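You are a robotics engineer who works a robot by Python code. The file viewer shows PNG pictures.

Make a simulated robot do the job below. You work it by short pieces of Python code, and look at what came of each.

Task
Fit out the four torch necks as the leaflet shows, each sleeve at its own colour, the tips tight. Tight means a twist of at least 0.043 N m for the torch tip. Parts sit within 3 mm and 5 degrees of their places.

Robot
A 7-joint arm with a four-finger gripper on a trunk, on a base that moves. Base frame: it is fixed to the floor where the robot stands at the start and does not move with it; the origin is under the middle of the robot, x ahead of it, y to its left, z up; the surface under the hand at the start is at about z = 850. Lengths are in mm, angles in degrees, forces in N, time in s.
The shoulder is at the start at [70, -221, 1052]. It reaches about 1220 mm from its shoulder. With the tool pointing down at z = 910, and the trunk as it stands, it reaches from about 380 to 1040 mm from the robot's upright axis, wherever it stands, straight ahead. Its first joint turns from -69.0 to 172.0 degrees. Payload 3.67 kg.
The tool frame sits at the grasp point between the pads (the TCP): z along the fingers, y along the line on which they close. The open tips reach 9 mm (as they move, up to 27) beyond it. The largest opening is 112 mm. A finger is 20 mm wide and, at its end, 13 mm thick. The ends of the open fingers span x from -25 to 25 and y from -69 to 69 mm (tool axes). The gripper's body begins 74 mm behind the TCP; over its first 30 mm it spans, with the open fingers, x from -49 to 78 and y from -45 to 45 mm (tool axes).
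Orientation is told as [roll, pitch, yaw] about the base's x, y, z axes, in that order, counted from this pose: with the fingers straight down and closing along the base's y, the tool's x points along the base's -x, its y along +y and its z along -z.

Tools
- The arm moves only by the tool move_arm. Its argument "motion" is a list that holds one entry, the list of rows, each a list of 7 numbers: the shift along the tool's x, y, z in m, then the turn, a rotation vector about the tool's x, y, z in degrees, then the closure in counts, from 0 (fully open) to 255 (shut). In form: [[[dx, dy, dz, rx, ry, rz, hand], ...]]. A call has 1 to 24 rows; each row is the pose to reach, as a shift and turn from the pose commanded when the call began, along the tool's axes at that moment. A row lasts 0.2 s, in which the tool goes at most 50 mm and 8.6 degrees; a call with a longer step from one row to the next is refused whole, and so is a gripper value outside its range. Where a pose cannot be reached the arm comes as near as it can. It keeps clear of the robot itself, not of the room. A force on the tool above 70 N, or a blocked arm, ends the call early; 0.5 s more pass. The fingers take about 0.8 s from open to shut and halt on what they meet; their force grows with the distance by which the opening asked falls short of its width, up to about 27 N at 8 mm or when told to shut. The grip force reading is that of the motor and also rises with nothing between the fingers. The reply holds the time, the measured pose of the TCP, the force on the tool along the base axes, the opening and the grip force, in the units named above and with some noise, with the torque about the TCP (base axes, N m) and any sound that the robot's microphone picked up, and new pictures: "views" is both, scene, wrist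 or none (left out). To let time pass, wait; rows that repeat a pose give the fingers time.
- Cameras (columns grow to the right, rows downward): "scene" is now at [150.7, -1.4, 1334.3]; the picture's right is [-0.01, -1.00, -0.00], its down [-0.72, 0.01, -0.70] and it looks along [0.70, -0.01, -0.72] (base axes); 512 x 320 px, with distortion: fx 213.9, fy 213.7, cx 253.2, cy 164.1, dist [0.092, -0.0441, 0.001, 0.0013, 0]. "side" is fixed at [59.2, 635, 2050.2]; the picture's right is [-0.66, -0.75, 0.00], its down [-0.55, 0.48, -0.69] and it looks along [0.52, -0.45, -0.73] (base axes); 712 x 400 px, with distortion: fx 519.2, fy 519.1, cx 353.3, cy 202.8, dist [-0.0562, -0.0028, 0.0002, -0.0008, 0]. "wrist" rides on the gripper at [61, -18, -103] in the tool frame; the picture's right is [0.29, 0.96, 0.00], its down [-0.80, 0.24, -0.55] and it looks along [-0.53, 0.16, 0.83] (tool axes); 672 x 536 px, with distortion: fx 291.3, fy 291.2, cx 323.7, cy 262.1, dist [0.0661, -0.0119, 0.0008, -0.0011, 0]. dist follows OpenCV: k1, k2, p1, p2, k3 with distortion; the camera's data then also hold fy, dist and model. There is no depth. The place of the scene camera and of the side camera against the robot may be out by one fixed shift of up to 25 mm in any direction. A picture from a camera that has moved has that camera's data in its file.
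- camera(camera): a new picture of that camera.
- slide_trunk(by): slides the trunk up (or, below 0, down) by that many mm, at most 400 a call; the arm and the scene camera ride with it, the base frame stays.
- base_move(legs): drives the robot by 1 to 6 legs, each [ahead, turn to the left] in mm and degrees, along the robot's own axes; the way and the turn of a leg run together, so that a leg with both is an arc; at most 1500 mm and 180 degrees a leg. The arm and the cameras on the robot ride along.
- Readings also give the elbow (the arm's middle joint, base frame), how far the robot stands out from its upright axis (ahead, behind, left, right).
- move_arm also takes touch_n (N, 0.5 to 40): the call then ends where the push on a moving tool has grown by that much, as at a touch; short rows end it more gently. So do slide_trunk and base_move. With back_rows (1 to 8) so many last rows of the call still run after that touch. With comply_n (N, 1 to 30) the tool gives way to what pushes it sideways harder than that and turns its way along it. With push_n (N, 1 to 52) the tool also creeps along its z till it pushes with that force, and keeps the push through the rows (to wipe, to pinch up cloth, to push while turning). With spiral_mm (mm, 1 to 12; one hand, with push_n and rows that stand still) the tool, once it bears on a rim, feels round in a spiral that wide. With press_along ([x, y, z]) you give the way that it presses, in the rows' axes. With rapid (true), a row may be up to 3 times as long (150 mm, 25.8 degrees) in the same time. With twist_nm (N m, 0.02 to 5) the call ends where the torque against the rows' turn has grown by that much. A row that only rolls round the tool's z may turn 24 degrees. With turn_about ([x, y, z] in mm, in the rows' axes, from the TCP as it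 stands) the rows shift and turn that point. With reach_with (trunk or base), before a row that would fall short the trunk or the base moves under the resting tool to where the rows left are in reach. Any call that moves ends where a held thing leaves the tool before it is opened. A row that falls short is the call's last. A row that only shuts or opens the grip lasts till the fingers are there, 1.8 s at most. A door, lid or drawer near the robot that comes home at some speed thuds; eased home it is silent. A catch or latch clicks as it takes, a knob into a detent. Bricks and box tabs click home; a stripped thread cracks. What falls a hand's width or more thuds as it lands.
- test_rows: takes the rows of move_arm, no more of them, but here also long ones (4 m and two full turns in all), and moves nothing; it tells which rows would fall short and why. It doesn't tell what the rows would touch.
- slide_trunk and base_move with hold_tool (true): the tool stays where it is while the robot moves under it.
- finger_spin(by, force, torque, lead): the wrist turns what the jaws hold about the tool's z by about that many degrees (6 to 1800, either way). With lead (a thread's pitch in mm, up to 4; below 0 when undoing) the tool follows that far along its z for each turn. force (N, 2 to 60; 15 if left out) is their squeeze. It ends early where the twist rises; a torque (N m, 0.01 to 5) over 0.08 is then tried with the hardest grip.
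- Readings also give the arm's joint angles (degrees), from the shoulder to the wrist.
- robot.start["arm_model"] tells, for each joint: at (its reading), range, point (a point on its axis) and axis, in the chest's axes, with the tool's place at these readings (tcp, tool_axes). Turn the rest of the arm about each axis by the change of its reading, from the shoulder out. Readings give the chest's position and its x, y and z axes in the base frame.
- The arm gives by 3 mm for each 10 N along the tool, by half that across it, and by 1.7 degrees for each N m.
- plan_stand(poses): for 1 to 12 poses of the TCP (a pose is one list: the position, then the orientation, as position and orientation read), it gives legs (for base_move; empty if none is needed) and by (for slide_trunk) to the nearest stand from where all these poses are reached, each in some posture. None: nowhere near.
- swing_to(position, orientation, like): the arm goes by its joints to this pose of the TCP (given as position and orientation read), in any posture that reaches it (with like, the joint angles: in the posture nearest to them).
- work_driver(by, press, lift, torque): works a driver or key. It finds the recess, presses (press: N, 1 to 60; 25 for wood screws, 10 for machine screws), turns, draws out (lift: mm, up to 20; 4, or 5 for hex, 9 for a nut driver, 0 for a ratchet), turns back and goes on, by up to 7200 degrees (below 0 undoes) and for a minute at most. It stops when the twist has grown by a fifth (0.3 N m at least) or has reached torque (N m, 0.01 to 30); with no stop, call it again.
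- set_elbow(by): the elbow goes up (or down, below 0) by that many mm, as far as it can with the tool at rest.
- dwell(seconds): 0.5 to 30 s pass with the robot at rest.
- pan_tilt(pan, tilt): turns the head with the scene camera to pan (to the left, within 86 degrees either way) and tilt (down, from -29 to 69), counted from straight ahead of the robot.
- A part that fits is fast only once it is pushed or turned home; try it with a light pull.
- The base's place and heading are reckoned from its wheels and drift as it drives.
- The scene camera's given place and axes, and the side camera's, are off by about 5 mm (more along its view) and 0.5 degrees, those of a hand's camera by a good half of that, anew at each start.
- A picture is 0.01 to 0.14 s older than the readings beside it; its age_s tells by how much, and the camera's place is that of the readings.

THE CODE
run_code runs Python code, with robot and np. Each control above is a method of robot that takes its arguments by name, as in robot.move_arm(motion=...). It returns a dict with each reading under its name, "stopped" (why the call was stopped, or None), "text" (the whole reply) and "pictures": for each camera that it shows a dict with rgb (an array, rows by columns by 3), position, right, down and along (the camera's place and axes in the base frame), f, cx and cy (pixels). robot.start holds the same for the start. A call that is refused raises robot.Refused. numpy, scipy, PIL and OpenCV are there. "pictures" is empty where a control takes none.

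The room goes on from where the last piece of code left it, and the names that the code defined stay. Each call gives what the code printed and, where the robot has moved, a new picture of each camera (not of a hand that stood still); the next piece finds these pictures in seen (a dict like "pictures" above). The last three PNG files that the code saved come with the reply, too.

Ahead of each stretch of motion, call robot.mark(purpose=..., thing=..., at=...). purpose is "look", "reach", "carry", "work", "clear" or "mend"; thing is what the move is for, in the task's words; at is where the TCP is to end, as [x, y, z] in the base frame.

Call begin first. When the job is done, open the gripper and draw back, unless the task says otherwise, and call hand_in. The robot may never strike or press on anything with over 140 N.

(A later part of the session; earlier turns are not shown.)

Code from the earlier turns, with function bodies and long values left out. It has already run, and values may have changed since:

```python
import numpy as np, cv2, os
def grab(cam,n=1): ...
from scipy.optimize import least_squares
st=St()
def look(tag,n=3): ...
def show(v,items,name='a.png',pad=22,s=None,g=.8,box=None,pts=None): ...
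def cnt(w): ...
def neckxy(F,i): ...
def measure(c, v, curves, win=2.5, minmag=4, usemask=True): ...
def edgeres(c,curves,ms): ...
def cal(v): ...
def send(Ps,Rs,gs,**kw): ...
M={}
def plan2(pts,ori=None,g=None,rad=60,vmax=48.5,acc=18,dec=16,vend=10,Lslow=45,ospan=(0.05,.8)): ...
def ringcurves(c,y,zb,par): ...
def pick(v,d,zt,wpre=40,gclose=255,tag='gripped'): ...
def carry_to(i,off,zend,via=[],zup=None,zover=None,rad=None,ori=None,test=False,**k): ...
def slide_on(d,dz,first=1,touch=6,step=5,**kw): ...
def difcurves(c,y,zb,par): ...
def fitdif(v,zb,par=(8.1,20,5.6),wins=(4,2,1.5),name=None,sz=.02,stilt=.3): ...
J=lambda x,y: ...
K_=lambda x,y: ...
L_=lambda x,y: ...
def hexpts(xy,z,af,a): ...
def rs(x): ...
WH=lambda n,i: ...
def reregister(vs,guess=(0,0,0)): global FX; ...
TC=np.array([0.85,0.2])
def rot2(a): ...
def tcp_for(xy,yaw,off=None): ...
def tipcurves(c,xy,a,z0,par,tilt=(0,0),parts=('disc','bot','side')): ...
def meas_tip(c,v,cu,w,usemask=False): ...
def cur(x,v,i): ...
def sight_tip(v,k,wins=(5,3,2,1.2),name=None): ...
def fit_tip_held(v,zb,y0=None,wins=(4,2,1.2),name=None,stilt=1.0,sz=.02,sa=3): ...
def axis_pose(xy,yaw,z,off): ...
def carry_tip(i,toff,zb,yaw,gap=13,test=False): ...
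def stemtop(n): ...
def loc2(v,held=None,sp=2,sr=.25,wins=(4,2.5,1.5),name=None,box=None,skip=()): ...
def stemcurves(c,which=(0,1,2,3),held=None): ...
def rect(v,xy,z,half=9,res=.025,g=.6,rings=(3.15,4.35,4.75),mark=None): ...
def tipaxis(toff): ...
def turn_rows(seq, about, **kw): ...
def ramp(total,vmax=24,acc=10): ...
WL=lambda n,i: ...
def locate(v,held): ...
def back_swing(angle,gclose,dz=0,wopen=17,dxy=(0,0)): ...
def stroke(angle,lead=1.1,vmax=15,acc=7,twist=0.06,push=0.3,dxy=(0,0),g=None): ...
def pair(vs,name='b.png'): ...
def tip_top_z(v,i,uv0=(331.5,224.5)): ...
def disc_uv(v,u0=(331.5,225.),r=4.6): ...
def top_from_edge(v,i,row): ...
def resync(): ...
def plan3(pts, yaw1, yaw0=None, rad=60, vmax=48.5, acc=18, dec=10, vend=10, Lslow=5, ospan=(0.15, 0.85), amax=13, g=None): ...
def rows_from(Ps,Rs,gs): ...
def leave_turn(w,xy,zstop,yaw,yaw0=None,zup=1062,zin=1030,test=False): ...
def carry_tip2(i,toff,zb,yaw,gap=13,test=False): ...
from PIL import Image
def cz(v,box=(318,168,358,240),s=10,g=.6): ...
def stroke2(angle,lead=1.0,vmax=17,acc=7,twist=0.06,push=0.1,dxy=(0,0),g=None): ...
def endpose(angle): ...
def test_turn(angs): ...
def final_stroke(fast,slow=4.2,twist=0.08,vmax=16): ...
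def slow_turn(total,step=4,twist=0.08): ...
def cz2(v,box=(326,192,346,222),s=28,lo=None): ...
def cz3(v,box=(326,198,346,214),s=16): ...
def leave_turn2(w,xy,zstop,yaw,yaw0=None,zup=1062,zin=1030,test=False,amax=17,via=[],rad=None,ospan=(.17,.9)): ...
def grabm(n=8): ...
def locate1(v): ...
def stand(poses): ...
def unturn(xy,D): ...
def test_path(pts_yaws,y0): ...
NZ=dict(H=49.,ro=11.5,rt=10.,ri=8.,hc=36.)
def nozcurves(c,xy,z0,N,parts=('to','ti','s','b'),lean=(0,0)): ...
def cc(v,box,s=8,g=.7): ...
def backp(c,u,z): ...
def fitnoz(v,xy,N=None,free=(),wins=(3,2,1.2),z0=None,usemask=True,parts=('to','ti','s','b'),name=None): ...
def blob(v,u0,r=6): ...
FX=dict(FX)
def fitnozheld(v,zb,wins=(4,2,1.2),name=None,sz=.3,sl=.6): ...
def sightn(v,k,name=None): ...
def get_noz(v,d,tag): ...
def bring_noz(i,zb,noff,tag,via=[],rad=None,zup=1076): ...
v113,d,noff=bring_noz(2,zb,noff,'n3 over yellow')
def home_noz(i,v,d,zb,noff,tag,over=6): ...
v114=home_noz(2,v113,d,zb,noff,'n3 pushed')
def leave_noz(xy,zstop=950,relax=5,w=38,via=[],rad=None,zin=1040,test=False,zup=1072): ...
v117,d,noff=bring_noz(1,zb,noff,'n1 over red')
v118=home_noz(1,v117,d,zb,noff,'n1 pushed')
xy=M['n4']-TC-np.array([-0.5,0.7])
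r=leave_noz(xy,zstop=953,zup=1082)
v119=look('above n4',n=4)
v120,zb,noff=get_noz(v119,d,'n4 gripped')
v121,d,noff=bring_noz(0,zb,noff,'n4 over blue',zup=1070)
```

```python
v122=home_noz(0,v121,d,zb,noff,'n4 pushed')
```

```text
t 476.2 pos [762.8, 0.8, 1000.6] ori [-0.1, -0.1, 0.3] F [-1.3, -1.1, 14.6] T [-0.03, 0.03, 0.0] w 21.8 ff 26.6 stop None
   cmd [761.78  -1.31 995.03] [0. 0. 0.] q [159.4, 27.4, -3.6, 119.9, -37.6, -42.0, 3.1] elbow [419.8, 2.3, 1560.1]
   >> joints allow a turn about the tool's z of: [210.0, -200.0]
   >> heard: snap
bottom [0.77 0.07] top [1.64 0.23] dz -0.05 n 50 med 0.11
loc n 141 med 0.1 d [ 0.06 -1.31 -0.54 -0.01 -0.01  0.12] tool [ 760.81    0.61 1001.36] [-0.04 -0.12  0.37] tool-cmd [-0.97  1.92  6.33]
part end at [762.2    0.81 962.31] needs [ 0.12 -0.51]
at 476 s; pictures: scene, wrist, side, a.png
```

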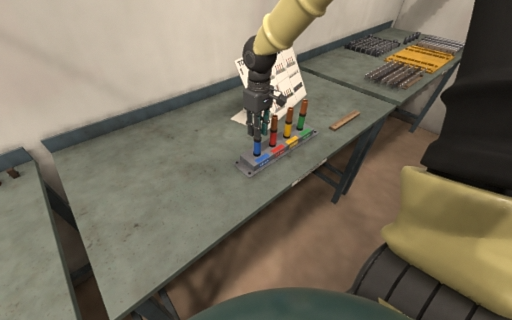

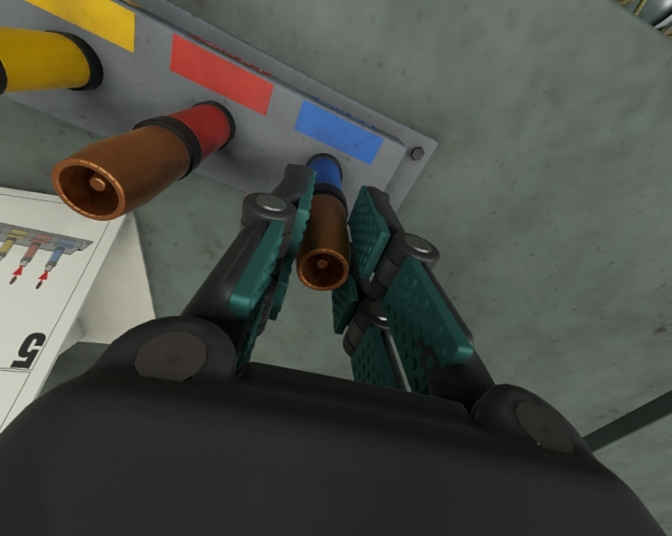

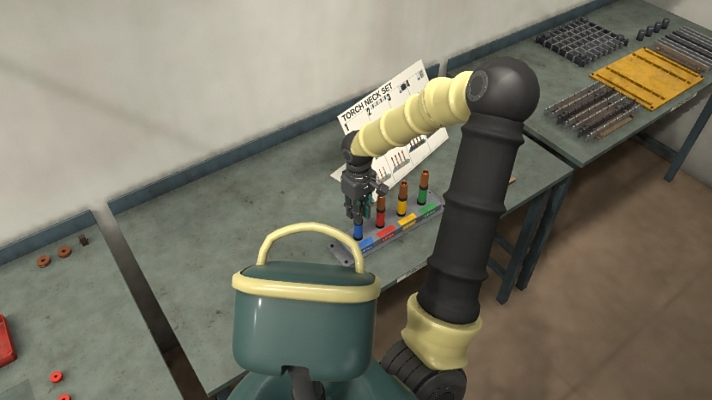

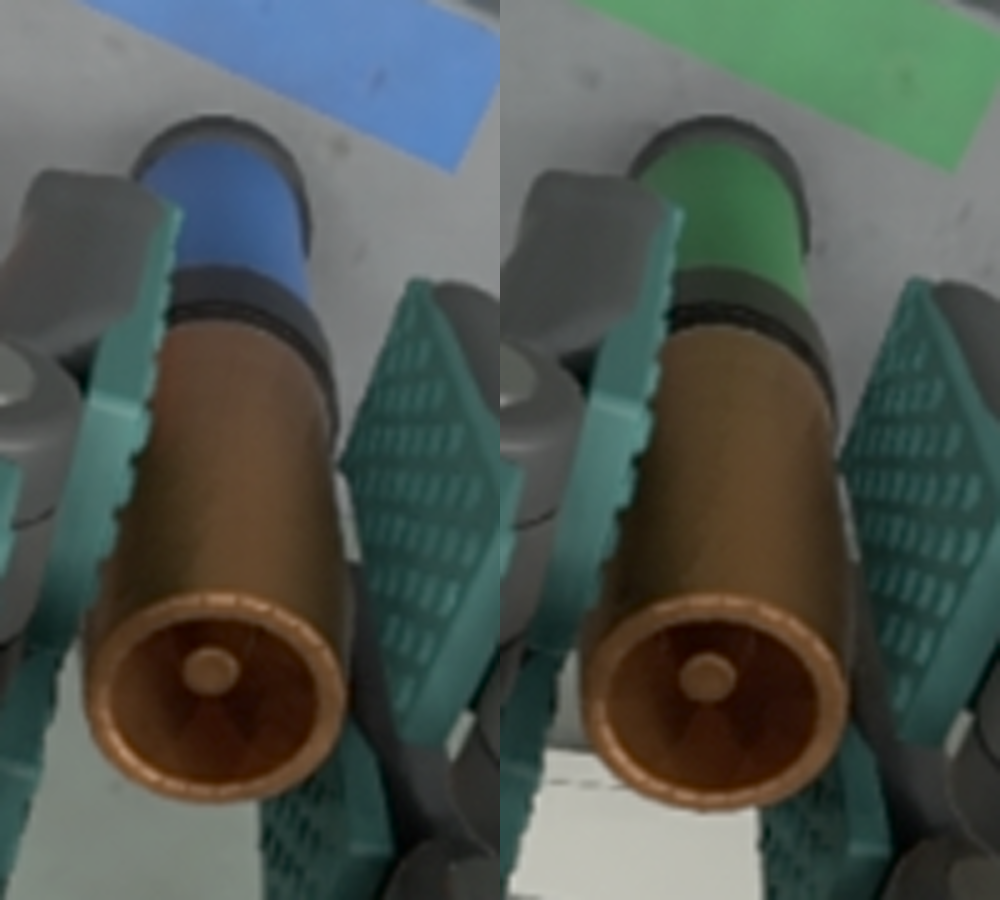

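```python
P0=st.P.copy(); g0=st.g; end=(680,-120,1135)
st.P=P0+[0,0,6]
Ps,Rs,gs=plan2([(P0[0],P0[1],1110),end],[0,0,0],g=cnt(38),rad=[50],acc=14,dec=12,vend=10,Lslow=0)
gs=[cnt(38) if p[2]<1075 else 0. for p in Ps]
st.P=P0; Ps=[P0+[0,0,6]]*2+Ps+[Ps[-1]]; Rs=[st.R]*2+Rs+[Rs[-1]]; gs=[g0,cnt(38)]+gs+[0.]
print(np.array(Ps).round(0),gs)
t=robot.test_rows(motion=[rows_from(Ps,Rs,gs)])['text']; print(t); assert t.startswith('every')
robot.mark(purpose='clear',thing='nozzle',at=[float(x) for x in end])
r=send(Ps,Rs,gs)
v123=look('final',n=8); locate1(v123)
Image.fromarray(cc(v123,(120,100,560,340),3)).save('a.png')
s=grab('scene',10); Image.fromarray(cv2.resize(s['rgb'][85:185,225:335],None,fx=8,fy=8,interpolation=cv2.INTER_CUBIC)).save('b.png')
s=grab('side',10); Image.fromarray(cv2.resize(s['rgb'][155:275,325:460],None,fx=7,fy=7,interpolation=cv2.INTER_CUBIC)).save('c.png')
```

```text
[[ 762.   -1. 1001.]
 [ 762.   -1. 1001.]
 [ 762.   -1. 1014.]
 [ 762.   -1. 1041.]
 [ 760.   -4. 1081.]
 [ 742.  -30. 1115.]
 [ 717.  -67. 1124.]
 [ 698.  -94. 1130.]
 [ 686. -112. 1133.]
 [ 680. -120. 1135.]
 [ 680. -120. 1135.]] [255, 169.8148148148148, 169.8148148148148, 169.8148148148148, 0.0, 0.0, 0.0, 0.0, 0.0, 0.0, 0.0]
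every row is in reach
t 479.6 pos [680.5, -119.6, 1135.2] ori [0.1, 0.1, 0.3] F [0.1, 0.3, 0.5] T [0.03, -0.01, 0.0] w 112.0 ff 0.0 stop None
   cmd [ 680. -120. 1135.] [0. 0. 0.] q [169.3, 12.2, -28.5, 114.0, -7.0, -51.1, -38.6] elbow [375.1, 129.9, 1629.4]
   >> joints allow a turn about the tool's z of: [140.0, -130.0]
loc n 216 med 0.01 d [ 2.25 -0.9  -0.1  -0.02 -0.06  0.19] tool [ 679.44 -118.23 1134.52] [0.08 0.1  0.35] tool-cmd [-0.56  1.77 -0.48]
at 480 s; pictures: scene, wrist, side, a.png, b.png, c.png
```

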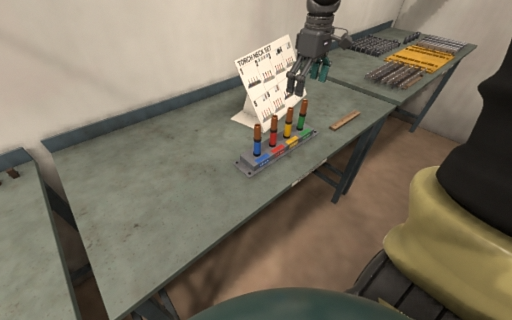

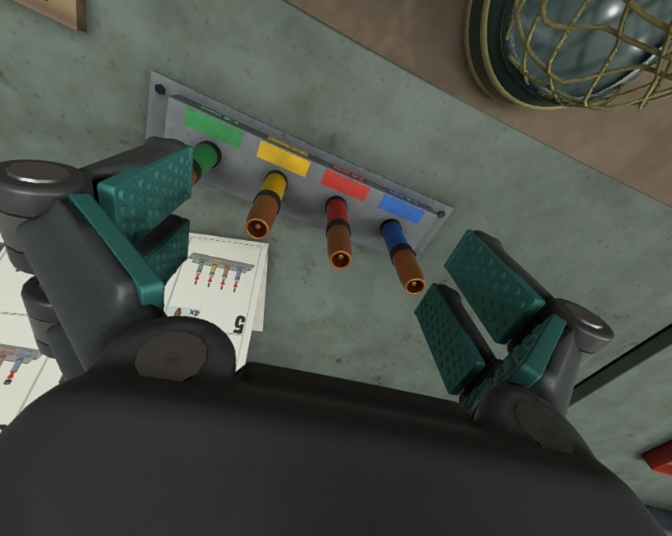

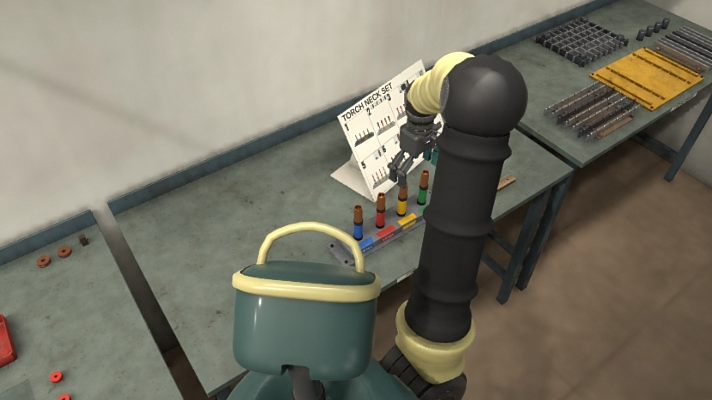

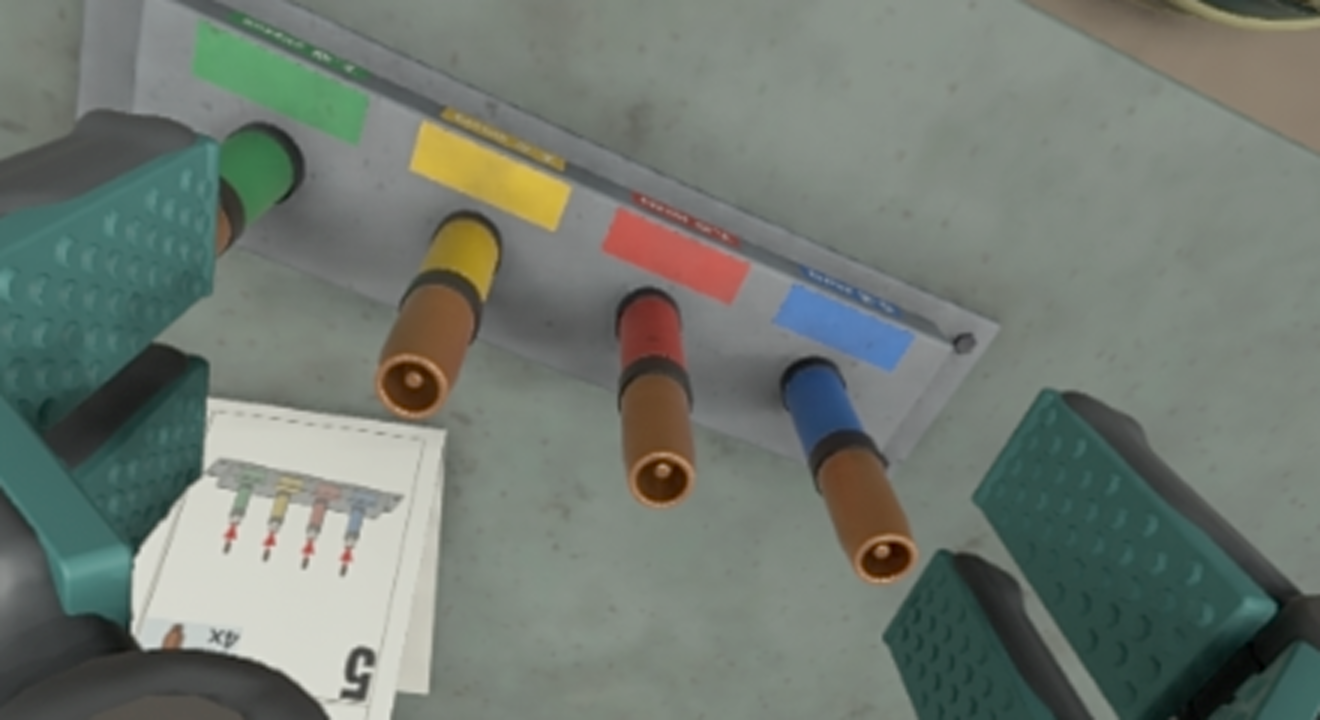

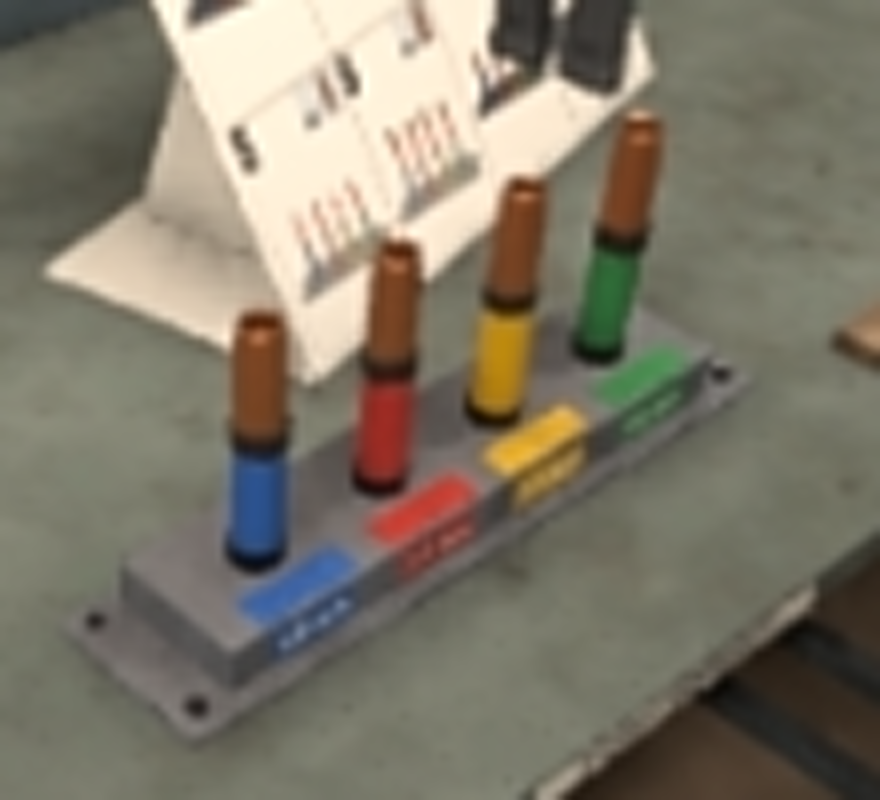

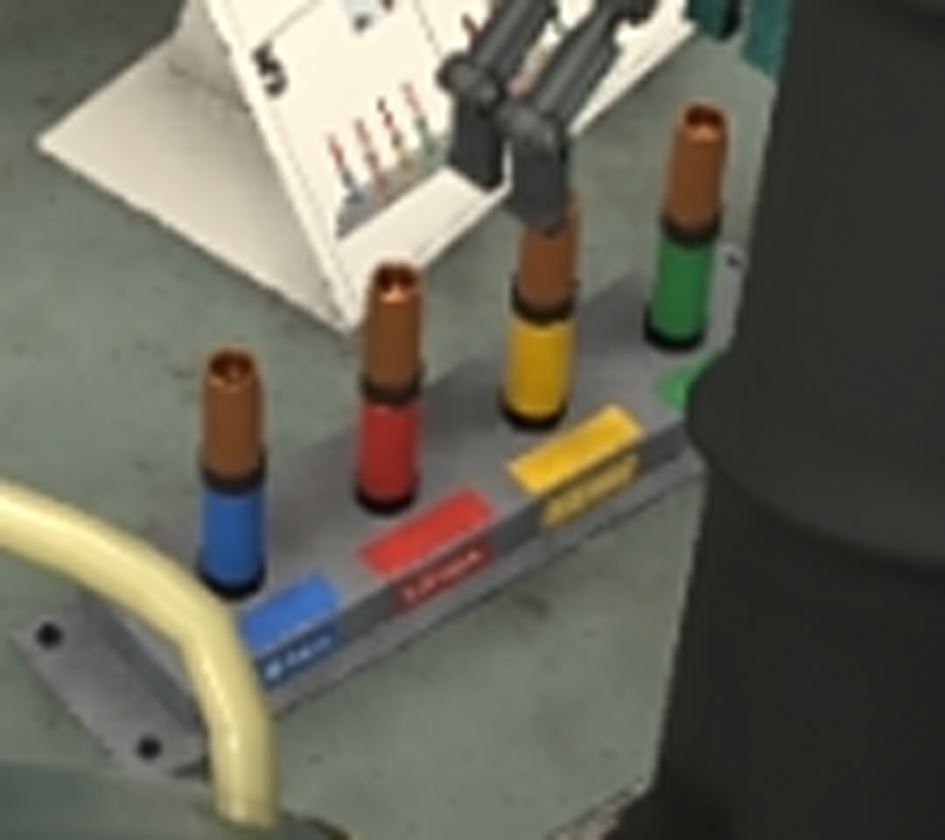

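```python
def chk(v,i,name=None):
    c=cal(v); n=neckxy(FX,i); y=np.zeros(5)
    def cur(y): return nozcurves(c,n+y[:2],962+y[4],NZ,('ti','s','b'),lean=y[2:4])
    for w in (3,2,1.2):
        ms=measure(c,v,cur(y),w,usemask=False,minmag=2)
        s=least_squares(lambda y:np.r_[edgeres(c,cur(y),ms)/.3,y[:4]/2,y[4]/2],y,loss='soft_l1'); y=s.x
    print(['blue','red','yellow','green'][i],v['tag'],'offset',y[:2].round(1),'lean deg',round(float(np.degrees(np.hypot(*y[2:4])/50)),1),'height',round(y[4],1),'n',len(s.fun)-5,'med',round(float(np.median(np.abs(s.fun))*.3),2))
    return show(c,[q[2] for q in cur(y)],None,pad=8,s=4)
ims=[chk(v123,0),chk(v123,1),chk(v123,2),chk(v114,3),chk(v118,2),chk(v122,1),chk(v113,3)]
H=max(i.shape[0] for i in ims[:4]); Image.fromarray(np.hstack([np.pad(i,((0,H-i.shape[0]),(0,0),(0,0))) for i in ims[:4]])).save('a.png')
```

```text
blue final offset [0.  0.4] lean deg 1.7 height -1.6 n 63 med 0.11
red final offset [ 0.7 -0.4] lean deg 0.8 height -0.3 n 63 med 0.1
yellow final offset [-0.4  0.1] lean deg 0.5 height 0.1 n 61 med 0.09
green n3 pushed offset [-0.6  1.2] lean deg 0.4 height 1.6 n 63 med 0.12
yellow n1 pushed offset [-0.4  0.7] lean deg 0.2 height 1.0 n 62 med 0.11
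red n4 pushed offset [0.5 0.6] lean deg 0.1 height 1.1 n 64 med 0.1
green n3 over yellow offset [-0.5  1.2] lean deg 0.2 height 2.2 n 60 med 0.13
at 480 s; pictures: a.png
```

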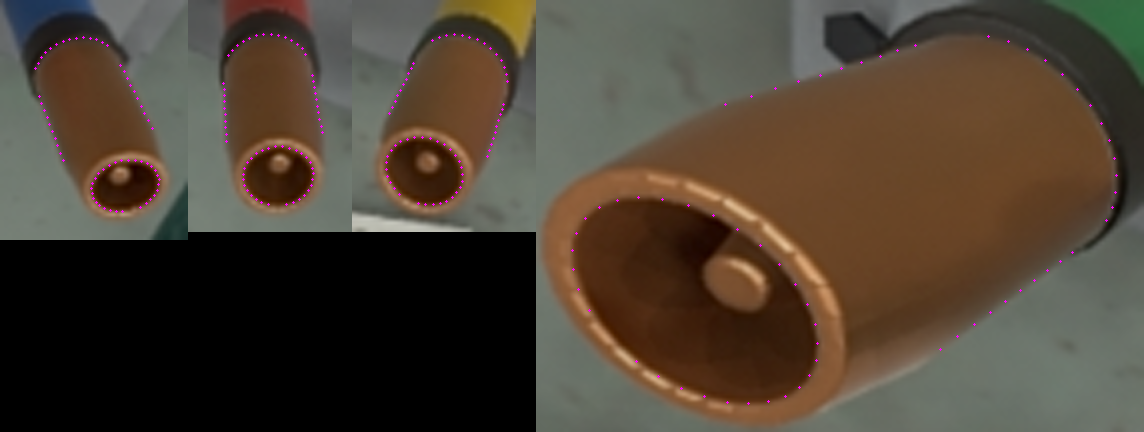

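```python
Image.fromarray(np.hstack([cc(v,(120,95,240,205),5,.55) for v in (v114,v118,v122)])).save('a.png')
Image.fromarray(np.hstack([cc(v,(0,10,150,110),5,.55) for v in (v117,v121)])).save('b.png')
```

```text
at 480 s; pictures: a.png, b.png
```

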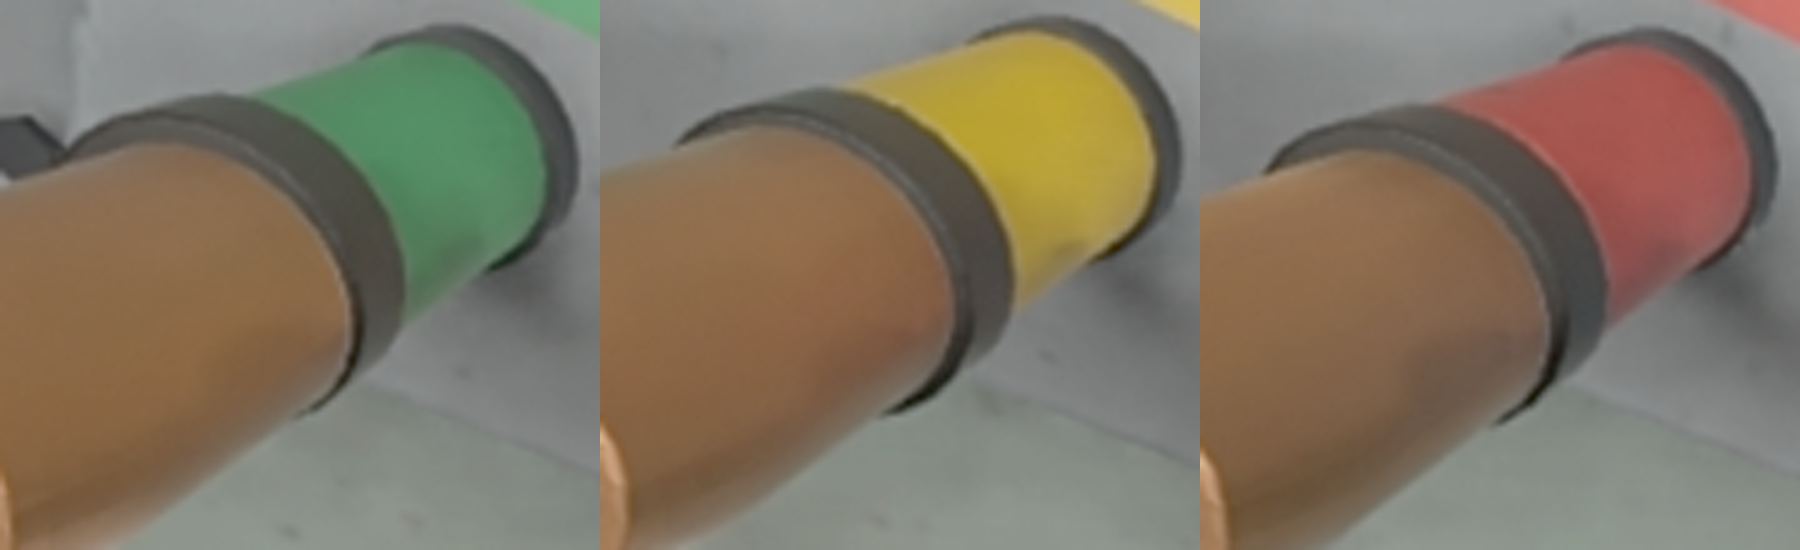

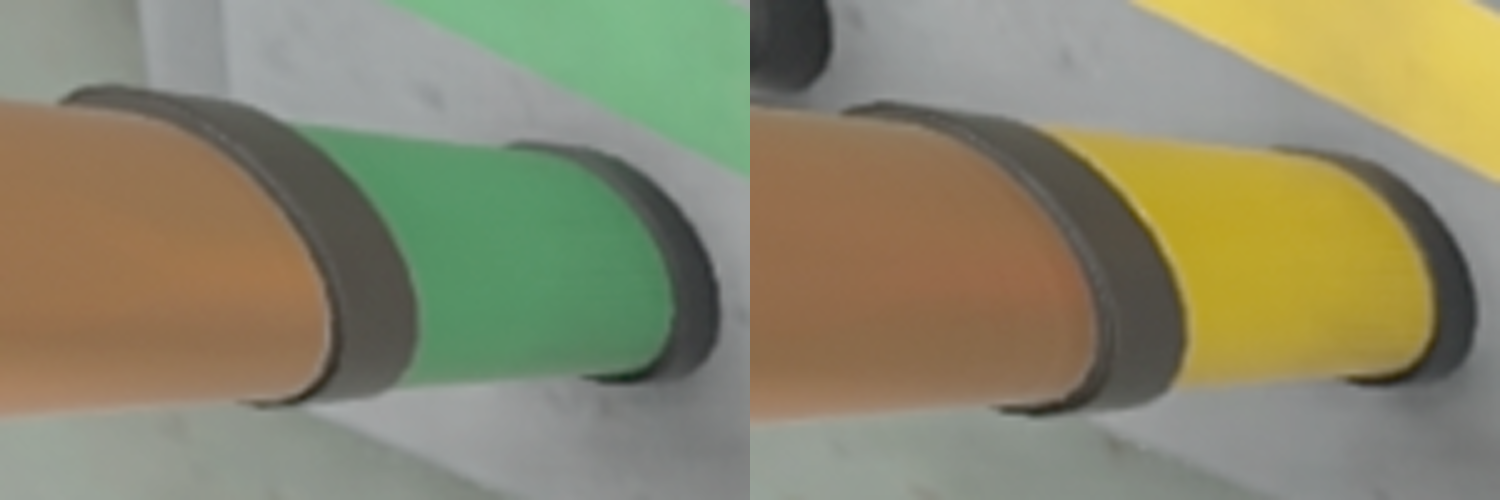

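Request:
hand_in()

```text
Handed in.
```

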